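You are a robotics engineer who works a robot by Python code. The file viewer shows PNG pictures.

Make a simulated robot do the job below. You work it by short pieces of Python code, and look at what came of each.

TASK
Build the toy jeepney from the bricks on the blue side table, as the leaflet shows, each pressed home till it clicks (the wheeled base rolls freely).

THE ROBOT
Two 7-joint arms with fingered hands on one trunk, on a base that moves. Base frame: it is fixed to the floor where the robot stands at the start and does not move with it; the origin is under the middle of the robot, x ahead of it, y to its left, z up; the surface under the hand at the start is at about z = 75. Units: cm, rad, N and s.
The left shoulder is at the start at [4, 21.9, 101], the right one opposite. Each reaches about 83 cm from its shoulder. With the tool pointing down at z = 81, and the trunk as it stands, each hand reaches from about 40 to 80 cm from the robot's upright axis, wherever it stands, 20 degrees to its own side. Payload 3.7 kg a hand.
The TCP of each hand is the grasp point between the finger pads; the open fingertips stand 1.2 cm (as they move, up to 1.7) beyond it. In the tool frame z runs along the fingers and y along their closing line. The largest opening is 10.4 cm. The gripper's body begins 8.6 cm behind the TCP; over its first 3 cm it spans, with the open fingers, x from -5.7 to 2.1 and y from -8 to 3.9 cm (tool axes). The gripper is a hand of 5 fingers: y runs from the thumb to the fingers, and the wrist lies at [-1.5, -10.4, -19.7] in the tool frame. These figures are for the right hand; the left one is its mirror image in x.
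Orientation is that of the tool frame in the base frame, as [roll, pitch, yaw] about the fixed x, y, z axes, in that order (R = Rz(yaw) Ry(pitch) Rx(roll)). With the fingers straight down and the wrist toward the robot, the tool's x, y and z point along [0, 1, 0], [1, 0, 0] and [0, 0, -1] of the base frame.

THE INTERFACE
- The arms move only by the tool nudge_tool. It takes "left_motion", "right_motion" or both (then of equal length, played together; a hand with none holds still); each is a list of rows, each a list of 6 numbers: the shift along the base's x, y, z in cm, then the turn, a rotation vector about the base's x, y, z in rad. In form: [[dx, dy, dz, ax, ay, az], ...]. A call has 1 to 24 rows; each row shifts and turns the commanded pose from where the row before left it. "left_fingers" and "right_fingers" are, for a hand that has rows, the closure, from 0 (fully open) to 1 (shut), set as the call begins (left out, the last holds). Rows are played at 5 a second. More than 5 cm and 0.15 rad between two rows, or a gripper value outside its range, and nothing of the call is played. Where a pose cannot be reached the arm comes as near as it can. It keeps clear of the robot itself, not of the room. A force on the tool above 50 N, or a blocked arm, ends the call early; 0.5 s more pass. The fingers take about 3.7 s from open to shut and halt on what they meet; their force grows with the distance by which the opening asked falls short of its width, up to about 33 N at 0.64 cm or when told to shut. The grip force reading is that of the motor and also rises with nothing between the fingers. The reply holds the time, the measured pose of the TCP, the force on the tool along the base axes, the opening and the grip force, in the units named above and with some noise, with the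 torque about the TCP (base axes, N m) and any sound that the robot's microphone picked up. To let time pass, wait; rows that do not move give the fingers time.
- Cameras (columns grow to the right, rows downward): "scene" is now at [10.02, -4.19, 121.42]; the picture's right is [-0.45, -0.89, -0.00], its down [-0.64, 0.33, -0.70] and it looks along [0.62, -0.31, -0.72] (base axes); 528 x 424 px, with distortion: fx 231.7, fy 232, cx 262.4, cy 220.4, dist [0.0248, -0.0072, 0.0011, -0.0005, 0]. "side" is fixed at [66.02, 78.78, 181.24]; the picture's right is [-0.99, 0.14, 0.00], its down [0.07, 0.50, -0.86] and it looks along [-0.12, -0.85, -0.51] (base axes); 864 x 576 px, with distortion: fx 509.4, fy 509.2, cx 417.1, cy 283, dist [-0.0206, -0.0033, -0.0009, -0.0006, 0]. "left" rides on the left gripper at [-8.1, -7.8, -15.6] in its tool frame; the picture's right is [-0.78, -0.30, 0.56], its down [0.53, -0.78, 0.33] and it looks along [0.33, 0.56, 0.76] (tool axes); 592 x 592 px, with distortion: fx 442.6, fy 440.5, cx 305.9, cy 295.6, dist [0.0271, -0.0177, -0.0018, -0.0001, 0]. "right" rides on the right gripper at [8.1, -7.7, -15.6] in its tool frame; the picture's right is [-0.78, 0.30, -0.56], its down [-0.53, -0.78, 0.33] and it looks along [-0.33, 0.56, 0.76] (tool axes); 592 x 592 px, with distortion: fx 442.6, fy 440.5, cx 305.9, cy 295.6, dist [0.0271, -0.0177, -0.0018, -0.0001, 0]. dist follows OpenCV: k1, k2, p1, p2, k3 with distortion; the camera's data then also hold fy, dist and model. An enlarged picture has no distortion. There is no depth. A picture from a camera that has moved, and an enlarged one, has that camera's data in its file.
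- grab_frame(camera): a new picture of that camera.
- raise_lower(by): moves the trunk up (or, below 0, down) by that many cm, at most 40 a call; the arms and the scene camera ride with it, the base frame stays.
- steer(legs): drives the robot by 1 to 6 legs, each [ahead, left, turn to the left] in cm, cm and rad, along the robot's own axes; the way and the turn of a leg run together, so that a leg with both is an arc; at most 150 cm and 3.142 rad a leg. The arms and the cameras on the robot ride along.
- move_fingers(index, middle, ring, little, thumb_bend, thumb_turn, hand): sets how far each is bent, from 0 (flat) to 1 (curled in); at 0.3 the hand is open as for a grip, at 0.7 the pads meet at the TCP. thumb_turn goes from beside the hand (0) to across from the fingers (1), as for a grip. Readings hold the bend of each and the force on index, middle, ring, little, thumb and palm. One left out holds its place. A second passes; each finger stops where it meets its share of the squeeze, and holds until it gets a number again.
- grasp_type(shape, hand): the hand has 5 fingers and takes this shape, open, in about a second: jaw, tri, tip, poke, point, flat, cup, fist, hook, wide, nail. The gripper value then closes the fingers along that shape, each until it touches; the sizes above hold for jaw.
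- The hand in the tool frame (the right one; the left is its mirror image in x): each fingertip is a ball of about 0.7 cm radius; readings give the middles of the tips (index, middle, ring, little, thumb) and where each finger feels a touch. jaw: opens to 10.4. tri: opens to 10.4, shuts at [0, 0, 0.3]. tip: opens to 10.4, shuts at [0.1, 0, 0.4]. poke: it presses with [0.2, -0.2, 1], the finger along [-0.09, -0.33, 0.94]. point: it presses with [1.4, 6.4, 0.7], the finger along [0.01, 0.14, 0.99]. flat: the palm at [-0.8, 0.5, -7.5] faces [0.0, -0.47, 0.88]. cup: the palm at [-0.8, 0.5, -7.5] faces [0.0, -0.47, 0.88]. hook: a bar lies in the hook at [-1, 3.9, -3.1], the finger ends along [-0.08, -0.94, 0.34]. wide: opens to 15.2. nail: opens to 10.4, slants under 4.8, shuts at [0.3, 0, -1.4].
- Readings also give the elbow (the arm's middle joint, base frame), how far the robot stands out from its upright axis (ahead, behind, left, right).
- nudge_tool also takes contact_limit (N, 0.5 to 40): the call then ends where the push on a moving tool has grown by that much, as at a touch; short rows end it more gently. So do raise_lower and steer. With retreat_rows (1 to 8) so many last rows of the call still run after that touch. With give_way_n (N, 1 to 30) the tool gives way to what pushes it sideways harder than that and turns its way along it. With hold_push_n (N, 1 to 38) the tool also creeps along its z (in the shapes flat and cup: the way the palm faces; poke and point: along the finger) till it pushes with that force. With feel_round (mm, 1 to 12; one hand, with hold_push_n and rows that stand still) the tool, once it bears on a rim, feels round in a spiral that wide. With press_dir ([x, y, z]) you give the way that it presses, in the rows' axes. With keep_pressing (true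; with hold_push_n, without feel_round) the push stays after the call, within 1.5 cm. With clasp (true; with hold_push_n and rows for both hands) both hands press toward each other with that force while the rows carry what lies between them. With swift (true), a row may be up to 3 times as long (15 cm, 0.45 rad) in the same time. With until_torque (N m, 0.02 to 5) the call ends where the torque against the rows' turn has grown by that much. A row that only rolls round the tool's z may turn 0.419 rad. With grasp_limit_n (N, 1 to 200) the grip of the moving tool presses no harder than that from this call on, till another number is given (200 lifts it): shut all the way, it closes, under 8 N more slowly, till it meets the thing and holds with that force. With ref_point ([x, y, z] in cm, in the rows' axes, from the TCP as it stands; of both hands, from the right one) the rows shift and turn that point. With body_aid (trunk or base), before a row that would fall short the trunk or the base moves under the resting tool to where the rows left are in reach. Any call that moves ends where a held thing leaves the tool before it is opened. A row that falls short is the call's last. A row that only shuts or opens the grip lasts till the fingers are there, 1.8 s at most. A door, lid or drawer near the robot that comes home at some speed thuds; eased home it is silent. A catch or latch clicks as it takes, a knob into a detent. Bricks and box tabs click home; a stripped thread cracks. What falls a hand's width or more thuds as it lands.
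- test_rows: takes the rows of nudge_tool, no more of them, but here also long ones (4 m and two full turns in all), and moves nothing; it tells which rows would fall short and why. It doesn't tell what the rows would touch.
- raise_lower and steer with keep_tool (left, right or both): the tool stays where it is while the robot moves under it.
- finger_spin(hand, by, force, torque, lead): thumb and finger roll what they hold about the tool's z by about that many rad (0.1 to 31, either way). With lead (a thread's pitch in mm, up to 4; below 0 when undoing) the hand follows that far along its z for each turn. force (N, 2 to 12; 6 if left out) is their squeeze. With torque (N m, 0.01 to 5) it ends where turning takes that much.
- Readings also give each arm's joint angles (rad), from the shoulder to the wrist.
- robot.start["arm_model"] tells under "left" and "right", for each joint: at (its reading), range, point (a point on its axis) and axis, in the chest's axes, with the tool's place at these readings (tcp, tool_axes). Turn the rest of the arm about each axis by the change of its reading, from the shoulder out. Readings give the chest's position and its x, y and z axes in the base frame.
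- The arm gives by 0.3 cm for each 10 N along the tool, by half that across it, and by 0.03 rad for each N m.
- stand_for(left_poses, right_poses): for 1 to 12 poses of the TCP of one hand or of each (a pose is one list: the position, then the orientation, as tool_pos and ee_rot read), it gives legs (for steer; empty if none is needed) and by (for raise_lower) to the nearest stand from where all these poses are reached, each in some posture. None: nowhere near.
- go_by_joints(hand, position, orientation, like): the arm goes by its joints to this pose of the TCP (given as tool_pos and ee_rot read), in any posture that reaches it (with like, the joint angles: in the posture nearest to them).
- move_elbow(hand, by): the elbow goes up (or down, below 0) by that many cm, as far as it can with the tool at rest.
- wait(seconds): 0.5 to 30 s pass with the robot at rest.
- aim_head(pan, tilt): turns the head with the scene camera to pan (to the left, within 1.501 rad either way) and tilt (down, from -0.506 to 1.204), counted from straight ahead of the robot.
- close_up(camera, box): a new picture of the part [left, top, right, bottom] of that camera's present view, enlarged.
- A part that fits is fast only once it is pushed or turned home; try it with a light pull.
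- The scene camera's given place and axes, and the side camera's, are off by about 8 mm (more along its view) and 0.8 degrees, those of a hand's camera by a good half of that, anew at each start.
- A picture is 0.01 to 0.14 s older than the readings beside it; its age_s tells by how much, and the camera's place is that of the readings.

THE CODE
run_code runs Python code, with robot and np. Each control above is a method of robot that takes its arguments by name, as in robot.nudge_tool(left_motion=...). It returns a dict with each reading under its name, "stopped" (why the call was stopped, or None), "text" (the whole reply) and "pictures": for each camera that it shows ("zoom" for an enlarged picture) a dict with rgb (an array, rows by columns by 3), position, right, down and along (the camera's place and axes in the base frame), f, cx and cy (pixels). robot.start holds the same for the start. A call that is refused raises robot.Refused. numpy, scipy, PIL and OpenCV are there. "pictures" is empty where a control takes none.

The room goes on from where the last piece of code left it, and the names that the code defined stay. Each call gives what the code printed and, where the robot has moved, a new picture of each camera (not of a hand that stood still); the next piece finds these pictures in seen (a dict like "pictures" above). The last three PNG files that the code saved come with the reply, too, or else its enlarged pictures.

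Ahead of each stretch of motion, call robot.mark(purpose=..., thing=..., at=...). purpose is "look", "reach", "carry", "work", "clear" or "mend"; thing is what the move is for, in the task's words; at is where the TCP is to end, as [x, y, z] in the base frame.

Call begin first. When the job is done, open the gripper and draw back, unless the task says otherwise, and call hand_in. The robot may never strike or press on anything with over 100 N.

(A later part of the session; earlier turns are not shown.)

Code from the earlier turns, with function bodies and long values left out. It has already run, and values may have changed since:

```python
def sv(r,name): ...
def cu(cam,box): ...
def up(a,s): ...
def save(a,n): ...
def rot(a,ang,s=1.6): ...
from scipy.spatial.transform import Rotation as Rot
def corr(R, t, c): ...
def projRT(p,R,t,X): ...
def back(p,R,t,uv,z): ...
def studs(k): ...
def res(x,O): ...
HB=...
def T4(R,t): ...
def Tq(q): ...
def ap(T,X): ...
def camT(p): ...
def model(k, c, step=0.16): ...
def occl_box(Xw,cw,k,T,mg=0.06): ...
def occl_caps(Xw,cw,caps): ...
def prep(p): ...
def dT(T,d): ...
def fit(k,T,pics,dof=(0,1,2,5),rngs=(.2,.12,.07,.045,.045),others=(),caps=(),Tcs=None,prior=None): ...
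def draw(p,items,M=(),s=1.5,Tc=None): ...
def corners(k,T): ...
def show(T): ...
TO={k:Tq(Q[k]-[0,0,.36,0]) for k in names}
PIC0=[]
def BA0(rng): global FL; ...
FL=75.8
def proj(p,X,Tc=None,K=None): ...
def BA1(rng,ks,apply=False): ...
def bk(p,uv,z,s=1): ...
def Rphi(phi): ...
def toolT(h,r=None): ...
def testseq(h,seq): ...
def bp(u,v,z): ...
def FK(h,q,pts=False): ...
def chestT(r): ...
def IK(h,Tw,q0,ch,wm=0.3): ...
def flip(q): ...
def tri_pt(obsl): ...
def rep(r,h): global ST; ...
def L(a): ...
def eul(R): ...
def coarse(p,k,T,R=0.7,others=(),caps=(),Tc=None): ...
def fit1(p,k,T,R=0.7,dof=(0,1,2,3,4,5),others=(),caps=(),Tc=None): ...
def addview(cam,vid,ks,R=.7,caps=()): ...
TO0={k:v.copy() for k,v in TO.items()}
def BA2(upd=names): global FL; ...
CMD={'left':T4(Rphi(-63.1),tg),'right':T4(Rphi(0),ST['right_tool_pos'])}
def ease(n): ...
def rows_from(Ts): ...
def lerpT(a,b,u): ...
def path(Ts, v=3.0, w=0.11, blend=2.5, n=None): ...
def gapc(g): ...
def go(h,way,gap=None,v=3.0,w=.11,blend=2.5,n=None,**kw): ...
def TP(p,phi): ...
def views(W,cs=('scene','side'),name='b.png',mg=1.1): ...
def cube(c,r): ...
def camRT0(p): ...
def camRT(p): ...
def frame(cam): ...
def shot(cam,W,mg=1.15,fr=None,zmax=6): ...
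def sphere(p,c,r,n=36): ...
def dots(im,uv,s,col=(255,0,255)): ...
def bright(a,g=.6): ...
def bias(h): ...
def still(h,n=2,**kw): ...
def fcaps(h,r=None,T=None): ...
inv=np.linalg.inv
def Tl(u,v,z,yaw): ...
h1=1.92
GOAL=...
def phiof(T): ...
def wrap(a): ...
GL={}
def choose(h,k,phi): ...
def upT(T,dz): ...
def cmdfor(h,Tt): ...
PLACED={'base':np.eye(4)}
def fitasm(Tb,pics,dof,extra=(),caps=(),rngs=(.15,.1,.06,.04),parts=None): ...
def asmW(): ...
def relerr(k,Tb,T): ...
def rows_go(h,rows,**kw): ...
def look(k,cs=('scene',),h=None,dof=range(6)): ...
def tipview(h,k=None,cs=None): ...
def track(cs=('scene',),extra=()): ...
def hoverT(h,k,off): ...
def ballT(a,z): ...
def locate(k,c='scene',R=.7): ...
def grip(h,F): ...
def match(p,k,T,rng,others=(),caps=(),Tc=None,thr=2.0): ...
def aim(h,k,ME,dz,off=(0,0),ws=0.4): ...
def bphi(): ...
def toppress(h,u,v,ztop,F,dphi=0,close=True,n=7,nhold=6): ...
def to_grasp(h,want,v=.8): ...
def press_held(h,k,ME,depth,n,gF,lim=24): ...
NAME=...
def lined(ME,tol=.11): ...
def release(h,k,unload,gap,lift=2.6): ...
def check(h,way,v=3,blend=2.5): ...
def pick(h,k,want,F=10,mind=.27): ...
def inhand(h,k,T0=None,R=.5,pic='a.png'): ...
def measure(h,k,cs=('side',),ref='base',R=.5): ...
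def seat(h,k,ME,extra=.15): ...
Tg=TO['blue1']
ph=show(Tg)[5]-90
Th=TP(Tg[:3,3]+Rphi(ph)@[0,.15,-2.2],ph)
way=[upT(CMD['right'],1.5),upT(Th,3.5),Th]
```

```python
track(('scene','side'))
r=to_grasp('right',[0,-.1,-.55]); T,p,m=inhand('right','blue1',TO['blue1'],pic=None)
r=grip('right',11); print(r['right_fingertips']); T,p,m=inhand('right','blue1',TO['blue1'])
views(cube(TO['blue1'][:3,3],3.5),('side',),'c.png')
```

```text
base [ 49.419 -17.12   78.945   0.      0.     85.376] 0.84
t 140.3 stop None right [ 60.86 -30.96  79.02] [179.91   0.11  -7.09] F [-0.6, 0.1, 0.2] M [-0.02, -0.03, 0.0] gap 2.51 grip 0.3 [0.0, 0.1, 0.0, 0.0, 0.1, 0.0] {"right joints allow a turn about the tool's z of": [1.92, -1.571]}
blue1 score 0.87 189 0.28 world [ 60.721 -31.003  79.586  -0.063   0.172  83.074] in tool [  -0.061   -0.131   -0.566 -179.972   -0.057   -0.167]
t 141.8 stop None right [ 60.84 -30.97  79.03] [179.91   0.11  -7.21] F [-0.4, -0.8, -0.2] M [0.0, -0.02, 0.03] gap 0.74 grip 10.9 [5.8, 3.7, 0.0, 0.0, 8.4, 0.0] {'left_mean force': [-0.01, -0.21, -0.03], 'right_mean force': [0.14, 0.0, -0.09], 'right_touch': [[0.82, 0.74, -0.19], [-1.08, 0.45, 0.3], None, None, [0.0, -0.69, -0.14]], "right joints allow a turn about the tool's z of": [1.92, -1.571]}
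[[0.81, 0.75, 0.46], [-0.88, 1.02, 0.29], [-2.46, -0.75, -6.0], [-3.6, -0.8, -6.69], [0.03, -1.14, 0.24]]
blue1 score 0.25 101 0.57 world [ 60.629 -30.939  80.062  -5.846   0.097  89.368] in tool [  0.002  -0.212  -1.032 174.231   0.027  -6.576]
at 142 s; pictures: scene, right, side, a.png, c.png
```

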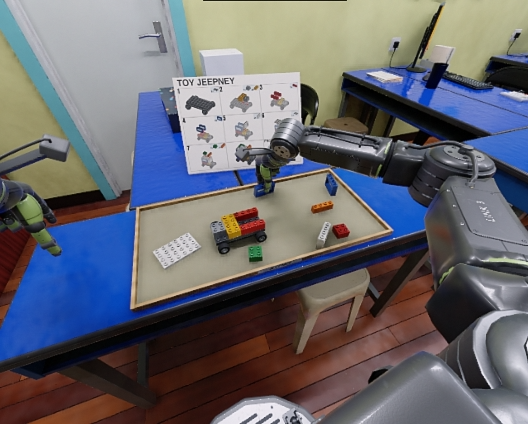

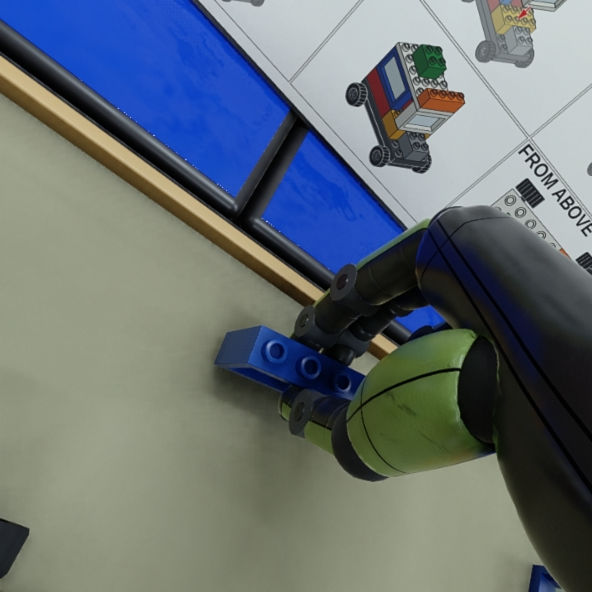

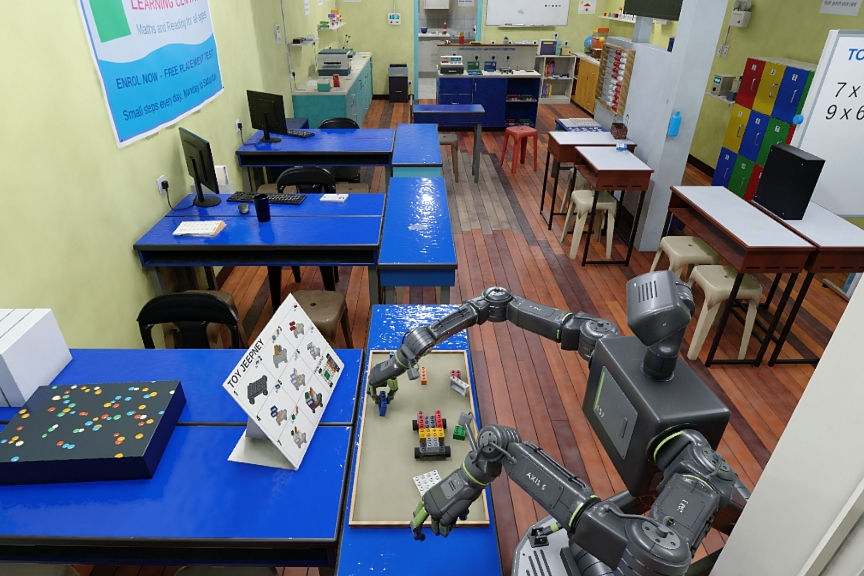

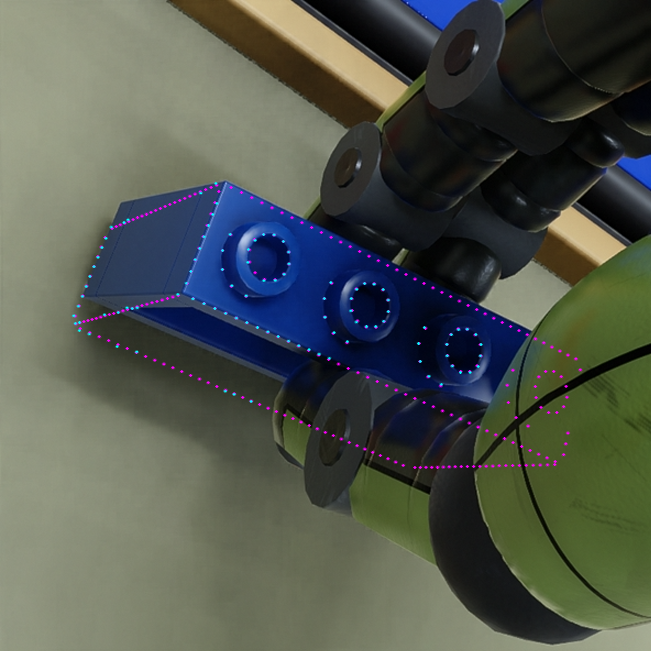

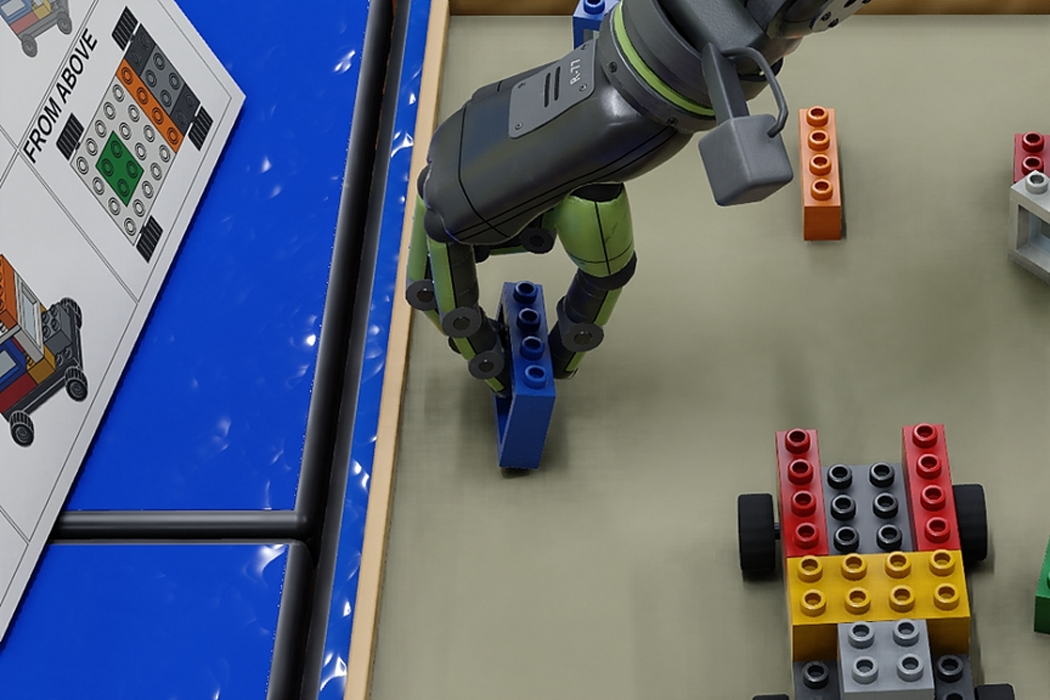

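```python
def multi(h,k,T0,rolls=(-12,-8,-4,0,4),yaws=(-4,0,4)):
    p=shot(h,corners(k,T0),1.4); best=None
    for a in rolls:
        for b in yaws:
            Tt=T0@T4(Rot.from_euler('xz',[a,b],degrees=True).as_matrix(),[0,0,0]); T1,s=coarse(p,k,Tt,.5,caps=fcaps(h))
            if best is None or s>best[0]: best=(s,T1)
    return inhand(h,k,best[1],R=.15)
T,p,m=multi('right','blue1',T,(-8,-5,-2),(-2,0,2))
C=ap(T,[[sx*3.17,sy*.775,-3.84] for sx in(1,-1) for sy in(1,-1)]); print(C[:,2]-FL, ap(inv(toolT('right')),C))
q=shot('side',corners('blue2',TO['blue2'])); im=bright(up(q['rgb'],3)).copy()
for z in(-.5,-.6,-3.24,-3.34): dots(im,proj(q,ap(TO['blue2'],[[x,-.775,z] for x in np.linspace(-1,1,5)])),3)
uu=(proj(q,TO['blue2'][:3,3]-[0,0,2])[0]*3).astype(int); 
q2=[p for k,p in PIC0 if p['cam']=='scene' and k=='blue1'][0]; im2=bright(up(q2['rgb'],3)).copy()
for z in(-.5,-3.34): dots(im2,proj(q2,ap(TO0['blue1'],[[x,.775,z] for x in np.linspace(-1,1,5)])),3)
for y in(0,.15): dots(im2,proj(q2,ap(TO0['blue1'],[[x,y,-3.34] for x in np.linspace(-1,1,5)])),3,(255,255,0))
u2=(proj(q2,TO0['blue1'][:3,3]-[0,0,2])[0]*3).astype(int)
save(np.hstack([im[uu[1]-250:uu[1]+250,uu[0]-300:uu[0]+300],im2[u2[1]-250:u2[1]+250,u2[0]-300:u2[0]+300]]),'b.png')
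```

```text
blue1 score 0.67 166 0.24 world [ 60.682 -30.952  80.055 -12.345   0.243  89.941] in tool [ -0.004  -0.158  -1.025 167.731  -0.118  -7.149]
[0.385 0.716 0.411 0.743] [[ 3.141 -0.493  2.898]
 [ 3.33   1.01   2.569]
 [-3.15   0.296  2.885]
 [-2.961  1.799  2.556]]
at 142 s; pictures: a.png, b.png
```

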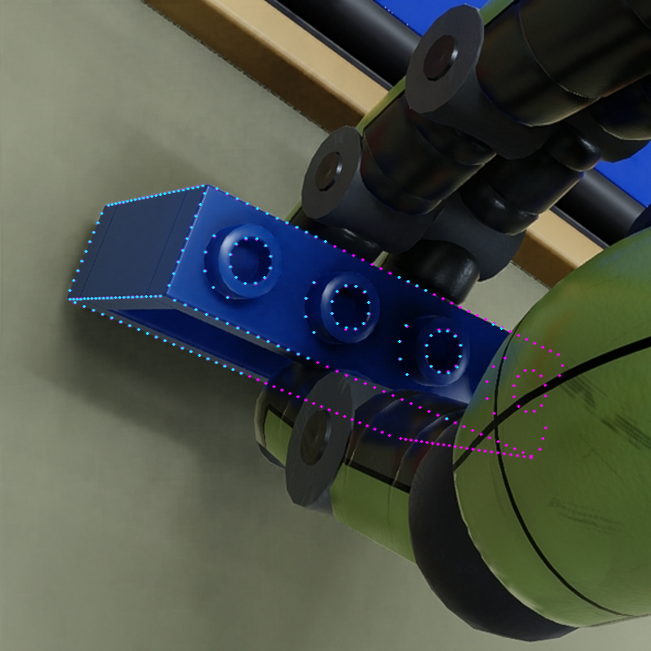

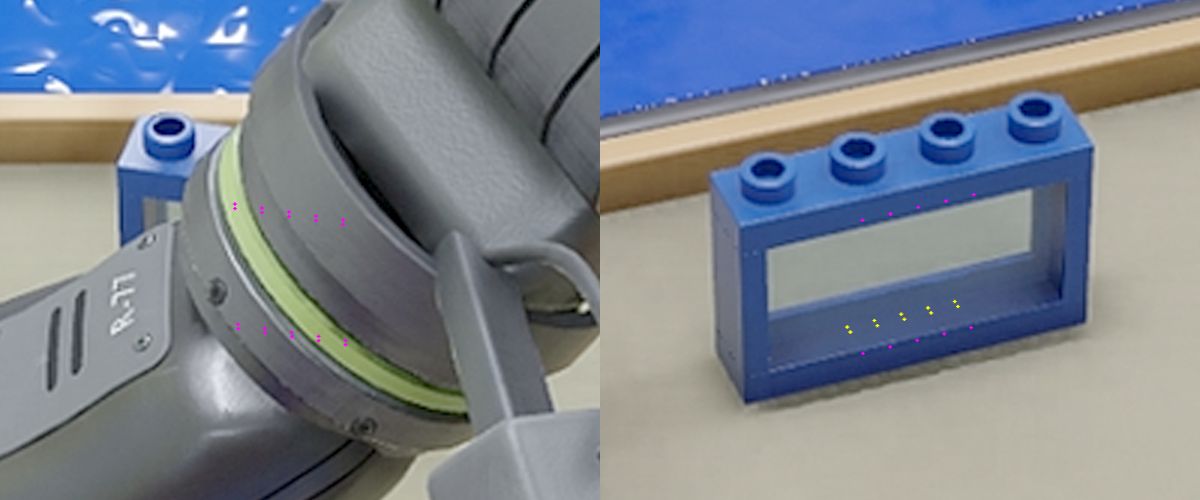

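```python
robot.mark(purpose='mend',thing='blue window brick',at=L(toolT('right')[:3,3]+[.75,0,-1.4]))
r=rows_go('right',[[0,0,-.2,0,0,0]]*2)
d=toolT('right')[:3,1]*.77/3
r=rows_go('right',[[d[0],d[1],-.05,0,0,np.radians(7.1)/3]]*3+[[0]*6]*2,right_fingers=gapc(2.5))
TO['blue1']=Tq(np.r_[ap(toolT('right'),[0,-.1,0])[:2],FL+3.84,np.radians(90)])
T,p,m=multi('right','blue1',TO['blue1'],(0,),(-3,0,3))
```

```text
t 142.7 stop None right [ 60.87 -30.96  78.71] [179.91   0.11  -7.21] F [0.1, 0.4, 0.5] M [-0.04, -0.04, 0.01] gap 0.74 grip 11.2 [5.8, 3.6, 0.0, 0.0, 8.3, 0.1] {'right_touch': [[0.85, 0.62, -0.13], [-0.95, 0.48, 0.27], None, None, [-0.1, -0.75, -0.15]], "right joints allow a turn about the tool's z of": [1.92, -1.571]}
t 144.2 stop None right [ 61.78 -31.02  78.6 ] [-179.91   -0.34    0.18] F [0.3, -0.5, 0.8] M [0.01, -0.02, 0.0] gap 2.56 grip 0.1 [0.0, 0.1, 0.0, 0.1, 0.1, 0.1] {'left_mean force': [-0.24, -0.11, -0.02], 'right_mean force': [0.31, 0.34, 0.38], "right joints allow a turn about the tool's z of": [1.92, -1.396]}
blue1 score 0.75 189 0.28 world [ 61.646 -30.908  79.741   0.031   0.031  91.639] in tool [  0.119  -0.136  -1.141 179.948  -0.377  -1.454]
at 144 s; pictures: scene, right, side, a.png
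```

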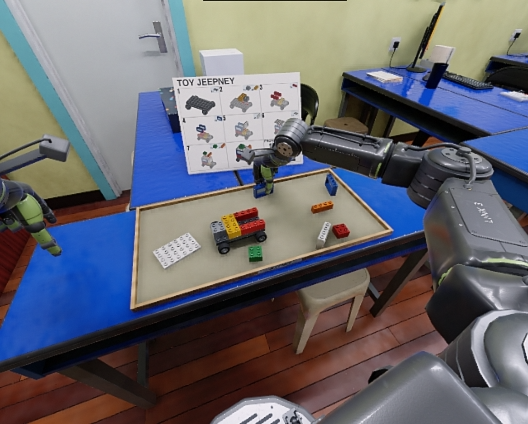

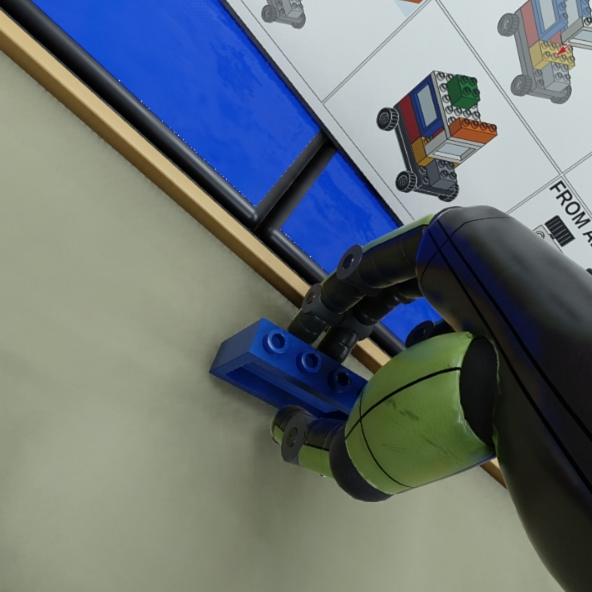

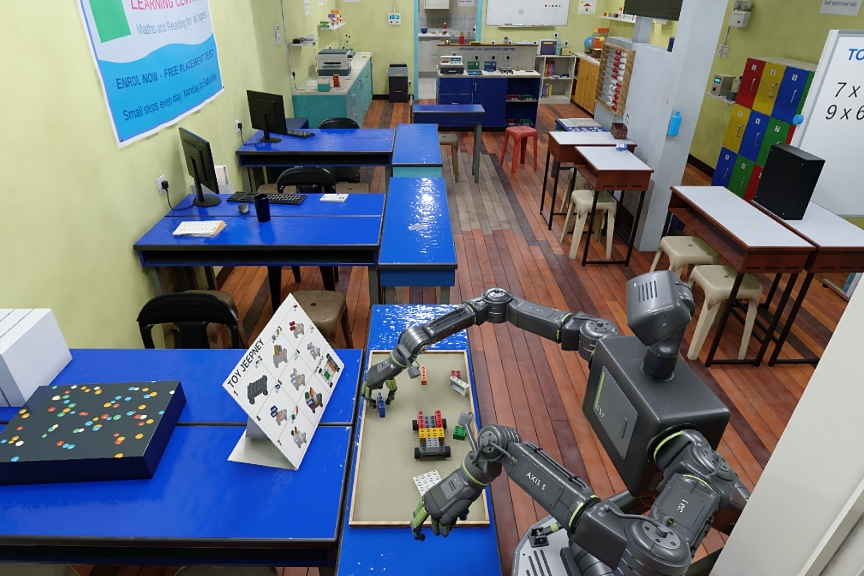

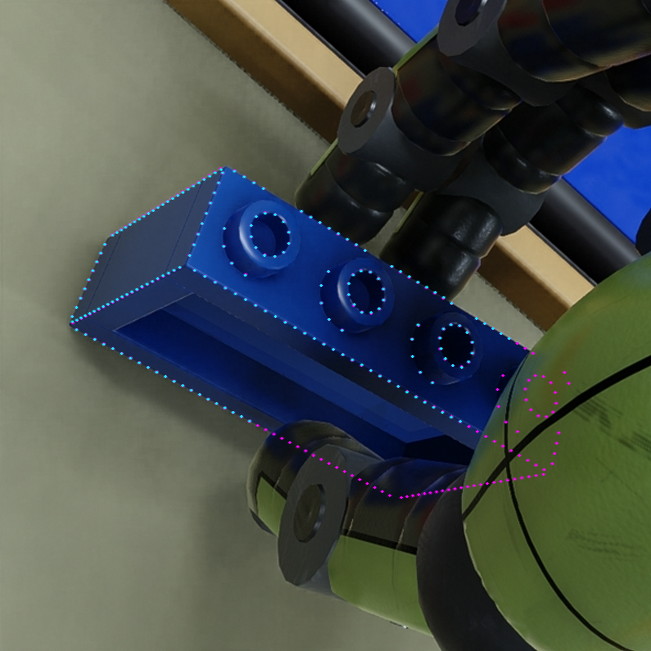

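```python
robot.mark(purpose='reach',thing='blue window brick',at=L(T[:3,3]-[0,0,1.95]))
ph=show(T)[5]-90; TO['blue1']=T.copy()
r=go('right',[cmdfor('right',TP(T[:3,3]-Rphi(ph)@np.array([0,-.12,-1.95]),ph))],n=3,contact_limit=4)
T,p,m=inhand('right','blue1',TO['blue1'],pic=None)
r=grip('right',8); print(r['right_fingertips'])
T,p,m=multi('right','blue1',T,(-6,-3,0,3),(-3,0,3))
views(cube(TO['blue1'][:3,3],3.5),('side',),'c.png')
```

```text
t 145.3 stop None right [ 61.77 -30.93  77.62] [179.91   0.11   1.33] F [-0.1, -0.4, -0.6] M [-0.01, 0.01, 0.04] gap 2.56 grip 0.1 [0.0, 0.0, 0.2, 0.0, 0.0, 0.1] {"right joints allow a turn about the tool's z of": [1.92, -1.396]}
blue1 score 0.82 171 0.28 world [ 61.616 -30.921  79.566  -0.149   0.08   91.504] in tool [  0.009  -0.151  -1.946 179.942   0.035  -0.174]
t 146.6 stop None right [ 61.76 -30.95  77.63] [179.91   0.11   1.33] F [-0.6, 0.1, 0.1] M [0.0, 0.02, -0.02] gap 0.03 grip 8.0 [4.3, 1.8, 0.0, 0.0, 6.2, 0.1] {'left_mean force': [0.01, 0.03, 0.07], 'right_mean force': [-0.16, 0.0, -0.08], 'right_touch': [[0.88, 0.52, -1.38], [-0.89, 0.04, 0.41], None, None, [0.11, -0.71, -0.75]], "right joints allow a turn about the tool's z of": [1.92, -1.396]}
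[[0.9, 0.47, 0.46], [-0.91, 0.63, 0.44], [-2.48, -0.75, -5.68], [-3.58, -0.77, -6.25], [-0.14, -0.93, 0.29]]
blue1 score 0.46 164 0.28 world [ 61.586 -31.015  79.67    1.801  -0.756  98.816] in tool [  -0.065   -0.173   -2.04  -178.123    0.881   -7.486]
at 147 s; pictures: scene, right, side, a.png, c.png
```

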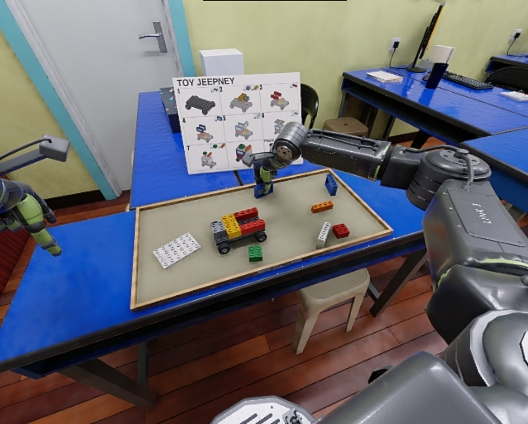

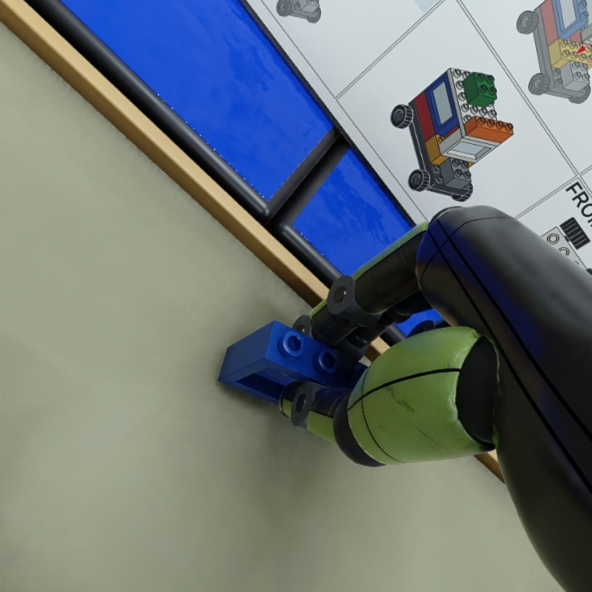

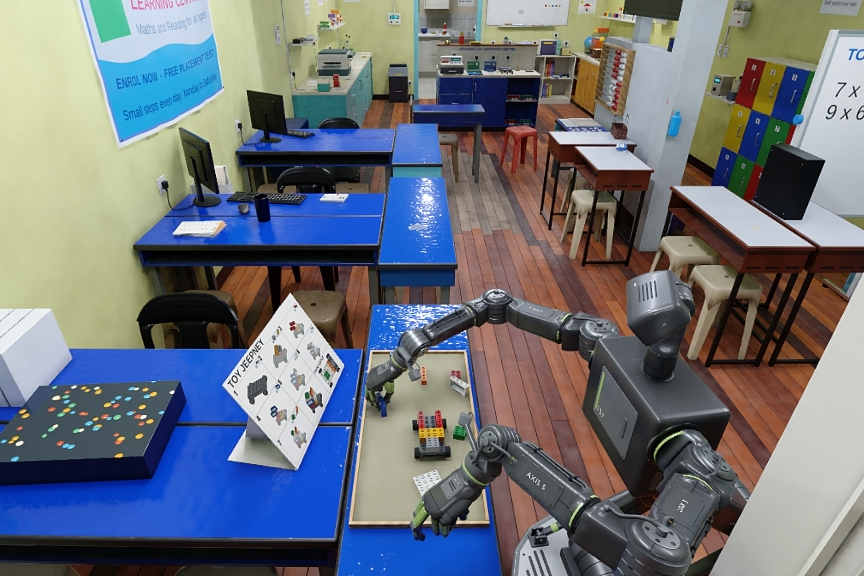

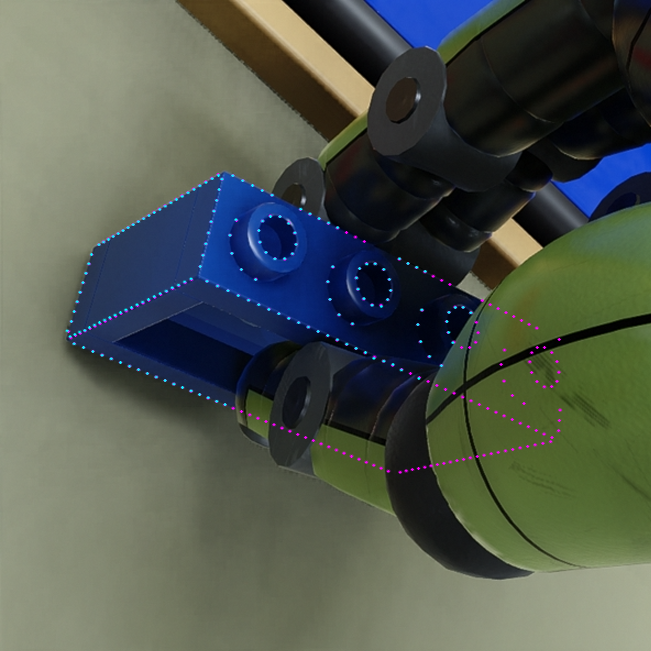

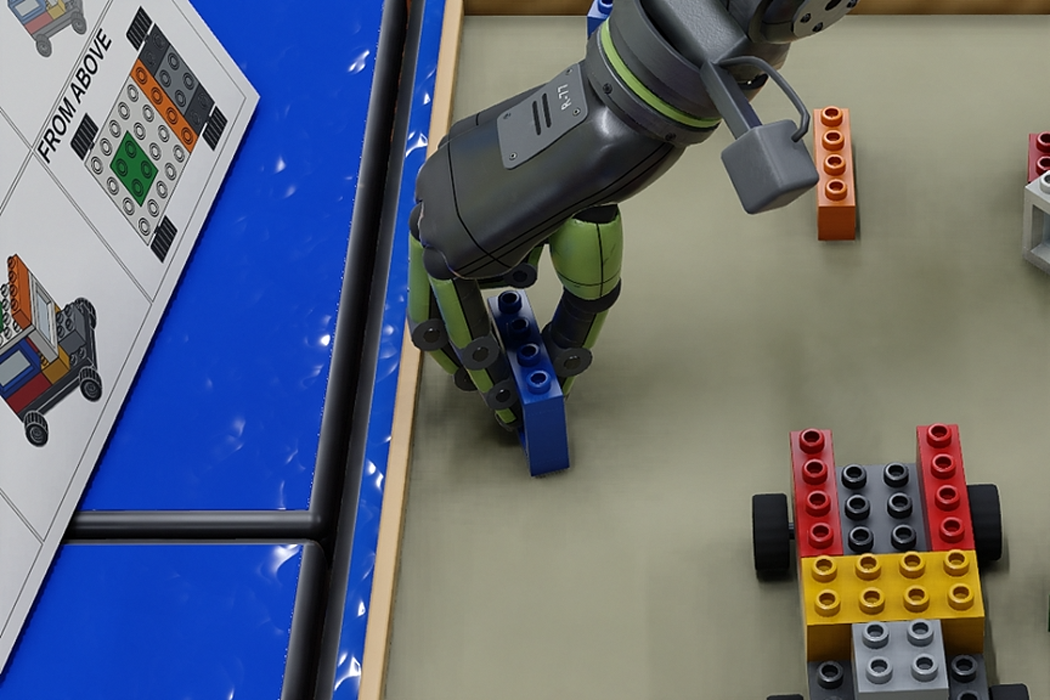

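```python
GOAL['blue1']=(-3.2,2.4,3*h1,0); GOAL['blue2']=(-3.2,-2.4,3*h1,0)
choose('right','blue1',-10)
Tt=hoverT('right','blue1',[-.1,0,1.3]); print(show(Tt))
robot.mark(purpose='carry',thing='blue window brick',at=L(hoverT('right','blue1',[0,0,0])[:3,3]))
way=[upT(CMD['right'],8.5),upT(Tt,2.0),Tt]
if check('right',way):
    r=go('right',way,v=2.3,blend=2)
    ME=measure('right','blue1')
```

```text
[ 46.924 -20.168  84.189 178.119   0.813  78.241]
every row is in reach
t 149.8 stop None right [ 46.91 -20.27  84.15] [178.19   0.63 -11.62] F [-0.5, 0.2, 0.6] M [-0.02, -0.01, 0.0] gap 0.03 grip 7.5 [4.6, 3.2, 0.0, 0.0, 7.9, 0.0] {'right_touch': [[0.92, 0.55, -1.42], [-1.05, 0.02, 0.38], None, None, [0.03, -0.56, -0.27]], "right joints allow a turn about the tool's z of": [1.745, -4.014]}
blue1 score 0.68 163 0.27 world [ 46.626 -20.246  86.34   -0.353   0.38   85.23 ] in tool [  -0.058   -0.214   -2.198 -178.631    0.462   -6.838]
 hand cam: base [ 49.307 -17.097  79.089   0.205   0.232  85.272] 0.78 ERR [-0.189  0.038  1.469 -0.557  0.148 -0.042]
base [ 49.424 -17.115  78.945   0.      0.     85.39 ] 0.87
  side ERR [-0.173  0.011  1.469 -0.558  0.147  0.199] 174
at 150 s; pictures: scene, right, side, a.png
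```

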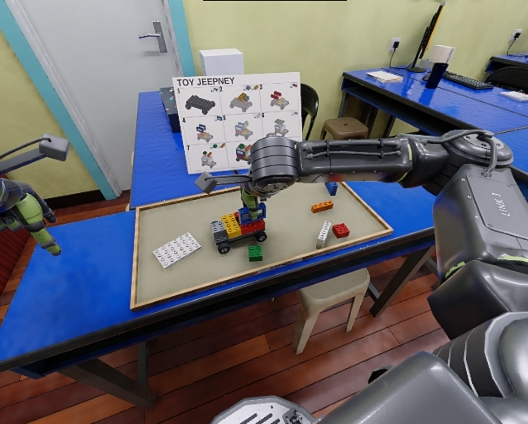

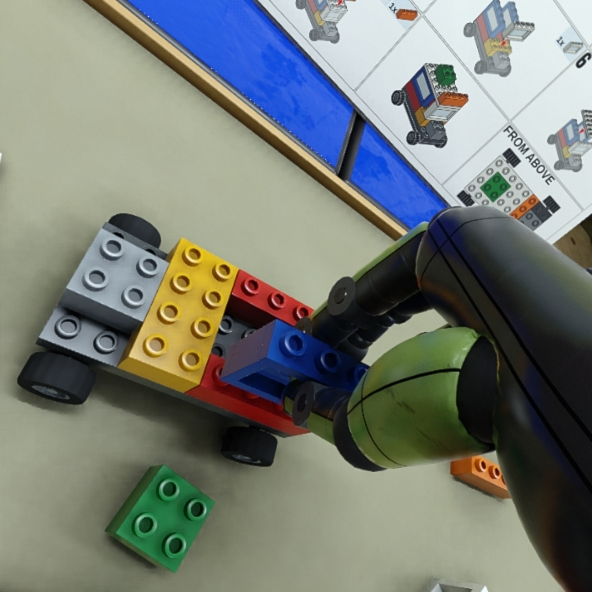

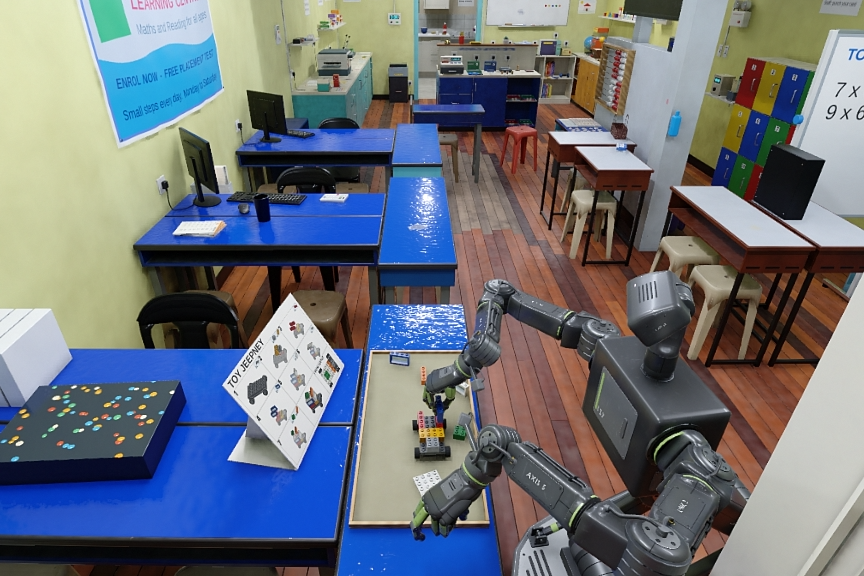

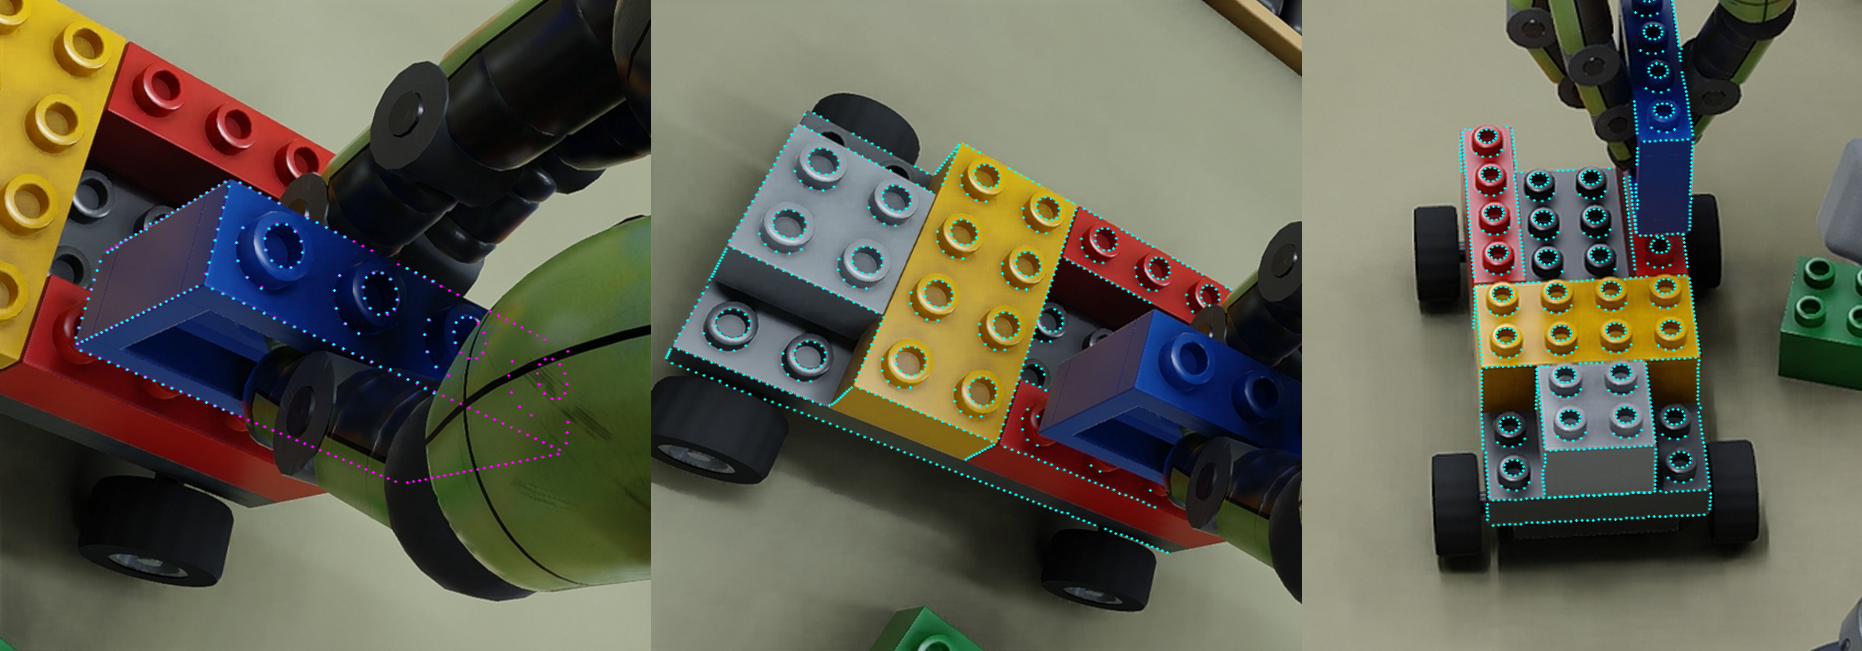

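```python
def relerr(k,Tb,T):
    E=inv(Tb)@T; g=GL[k]; b=[0,0,-HB[k]]; return np.r_[ap(E,b)-ap(g,b),np.degrees(Rot.from_matrix(E[:3,:3]@g[:3,:3].T).as_rotvec())]
def seat(h,k,ME,zt=.05,gain=.6):
    e=np.mean([v[2] for v in ME.values()],0); Rb=TO['base'][:3,:3]
    d=-Rb@np.array([e[0],e[1],0])*gain; robot.mark(purpose='work',thing=NAME[k],at=L(toolT(h)[:3,3]-[0,0,e[2]]))
    dz=e[2]-zt
    return rows_go(h,[[d[0],d[1],-.04,0,0,-np.radians(e[5])*gain]]+[[0,0,-(dz-.04)/2,0,0,0]]*2)
r=go('right',[aim('right','blue1',ME,.52)],n=3,contact_limit=4)
ME=measure('right','blue1')
if lined(ME,.12):
    r=seat('right','blue1',ME); ME=measure('right','blue1')
```

```text
t 150.9 stop None right [ 47.   -20.    83.18] [178.59   0.69 -12.02] F [0.2, 0.2, 0.3] M [0.01, 0.02, -0.01] gap 0.03 grip 7.9 [4.5, 3.2, 0.0, 0.0, 8.0, 0.0] {'right_touch': [[0.91, 0.55, -1.33], [-1.01, 0.09, 0.27], None, None, [-0.06, -0.43, -0.31]], "right joints allow a turn about the tool's z of": [1.745, -4.014]}
blue1 score 0.73 163 0.22 world [ 46.727 -19.972  85.38    0.034   0.438  84.84 ] in tool [  -0.056   -0.219   -2.206 -178.649    0.413   -6.852]
 hand cam: base [ 49.369 -17.062  79.05    0.195   0.35   85.197] 0.82 ERR [ 0.034  0.     0.543 -0.159  0.087 -0.357]
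base [ 49.423 -17.114  78.945   0.      0.     85.379] 0.86
  side ERR [ 0.055 -0.035  0.543 -0.159  0.086 -0.045] 174
t 151.7 stop None right [ 47.01 -20.03  82.83] [178.53   0.52 -11.91] F [-0.2, 0.1, 4.8] M [0.03, 0.02, 0.02] gap 0.03 grip 7.9 [4.9, 4.0, 0.0, 0.1, 8.2, 0.0] {'right_touch': [[0.87, 0.58, -1.56], [-1.02, 0.12, 0.37], None, None, [-0.01, -0.42, -0.16]], "right joints allow a turn about the tool's z of": [1.745, -4.014]}
blue1 score 0.73 161 0.24 world [ 46.737 -20.015  85.07    0.108   0.087  85.024] in tool [  -0.062   -0.213   -2.245 -178.499    0.602   -6.917]
 hand cam: base [ 49.391 -17.034  78.966   0.211   0.241  85.261] 0.83 ERR [-0.005  0.014  0.321 -0.103 -0.155 -0.236]
base [ 49.429 -17.048  78.945   0.      0.     85.382] 0.87
  side ERR [ 0.013 -0.019  0.321 -0.102 -0.156  0.064] 172
at 152 s; pictures: scene, right, side, a.png
```

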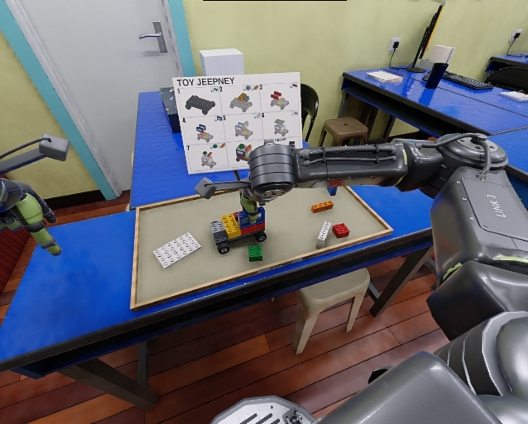

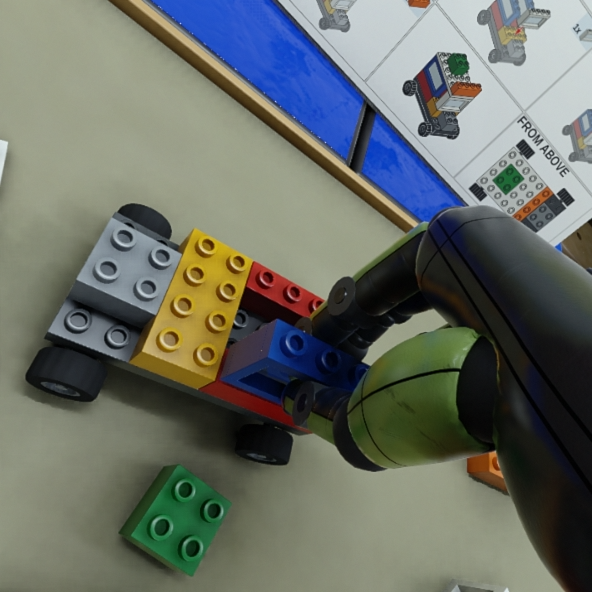

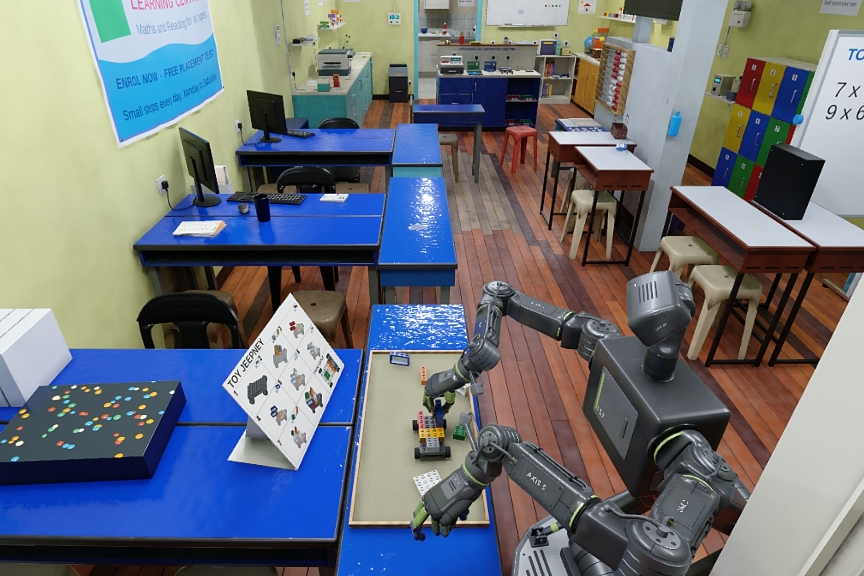

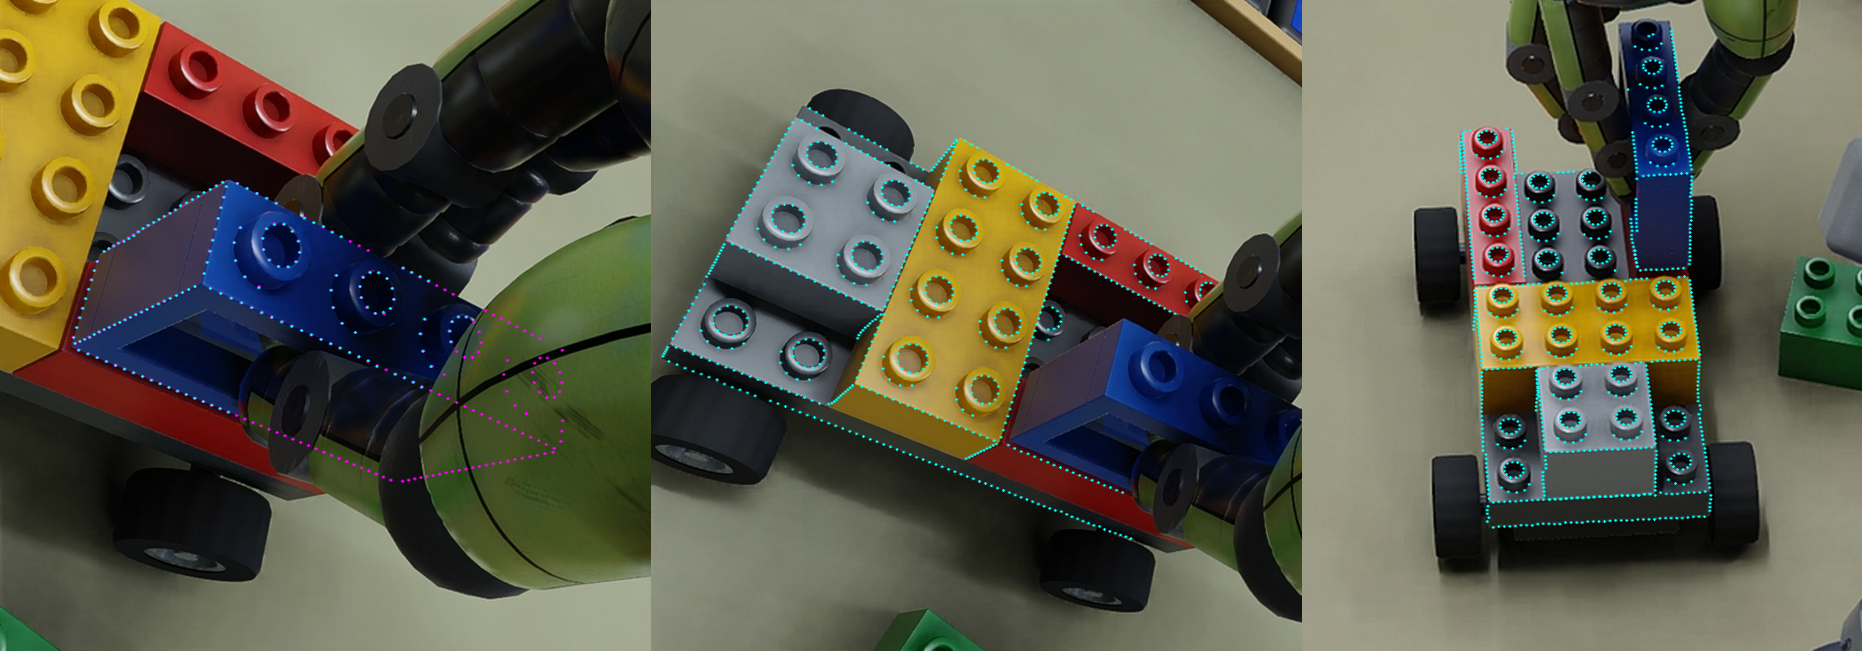

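```python
r=rows_go('right',[[-.02,0,-.21,0,0,0]]*6,contact_limit=18)
ME=measure('right','blue1')
```

```text
t 153.2 stop None right [ 46.94 -19.95  82.49] [178.02   0.29 -11.85] F [0.4, 0.2, 19.1] M [-0.02, 0.06, 0.0] gap 0.03 grip 7.8 [8.6, 8.4, 0.0, 0.0, 14.3, 0.0] {'right_touch': [[0.78, 0.14, 0.76], [-1.14, 0.19, 0.75], None, None, [-0.02, -0.51, 0.43]], "right joints allow a turn about the tool's z of": [1.745, -4.014], 'heard': 'click'}
blue1 score 0.71 158 0.19 world [ 46.66  -19.944  84.809   0.406  -0.09   85.07 ] in tool [  -0.063   -0.195   -2.327 -177.661    0.613   -6.902]
 hand cam: base [ 49.284 -16.95   79.044   0.282   0.18   85.244] 0.77 ERR [-0.001  0.004 -0.017  0.124 -0.271 -0.173]
base [ 49.435 -16.953  78.945   0.      0.     85.385] 0.85
  side ERR [ 0.012 -0.019 -0.017  0.124 -0.271 -0.057] 154
at 153 s; pictures: scene, right, side, a.png
```

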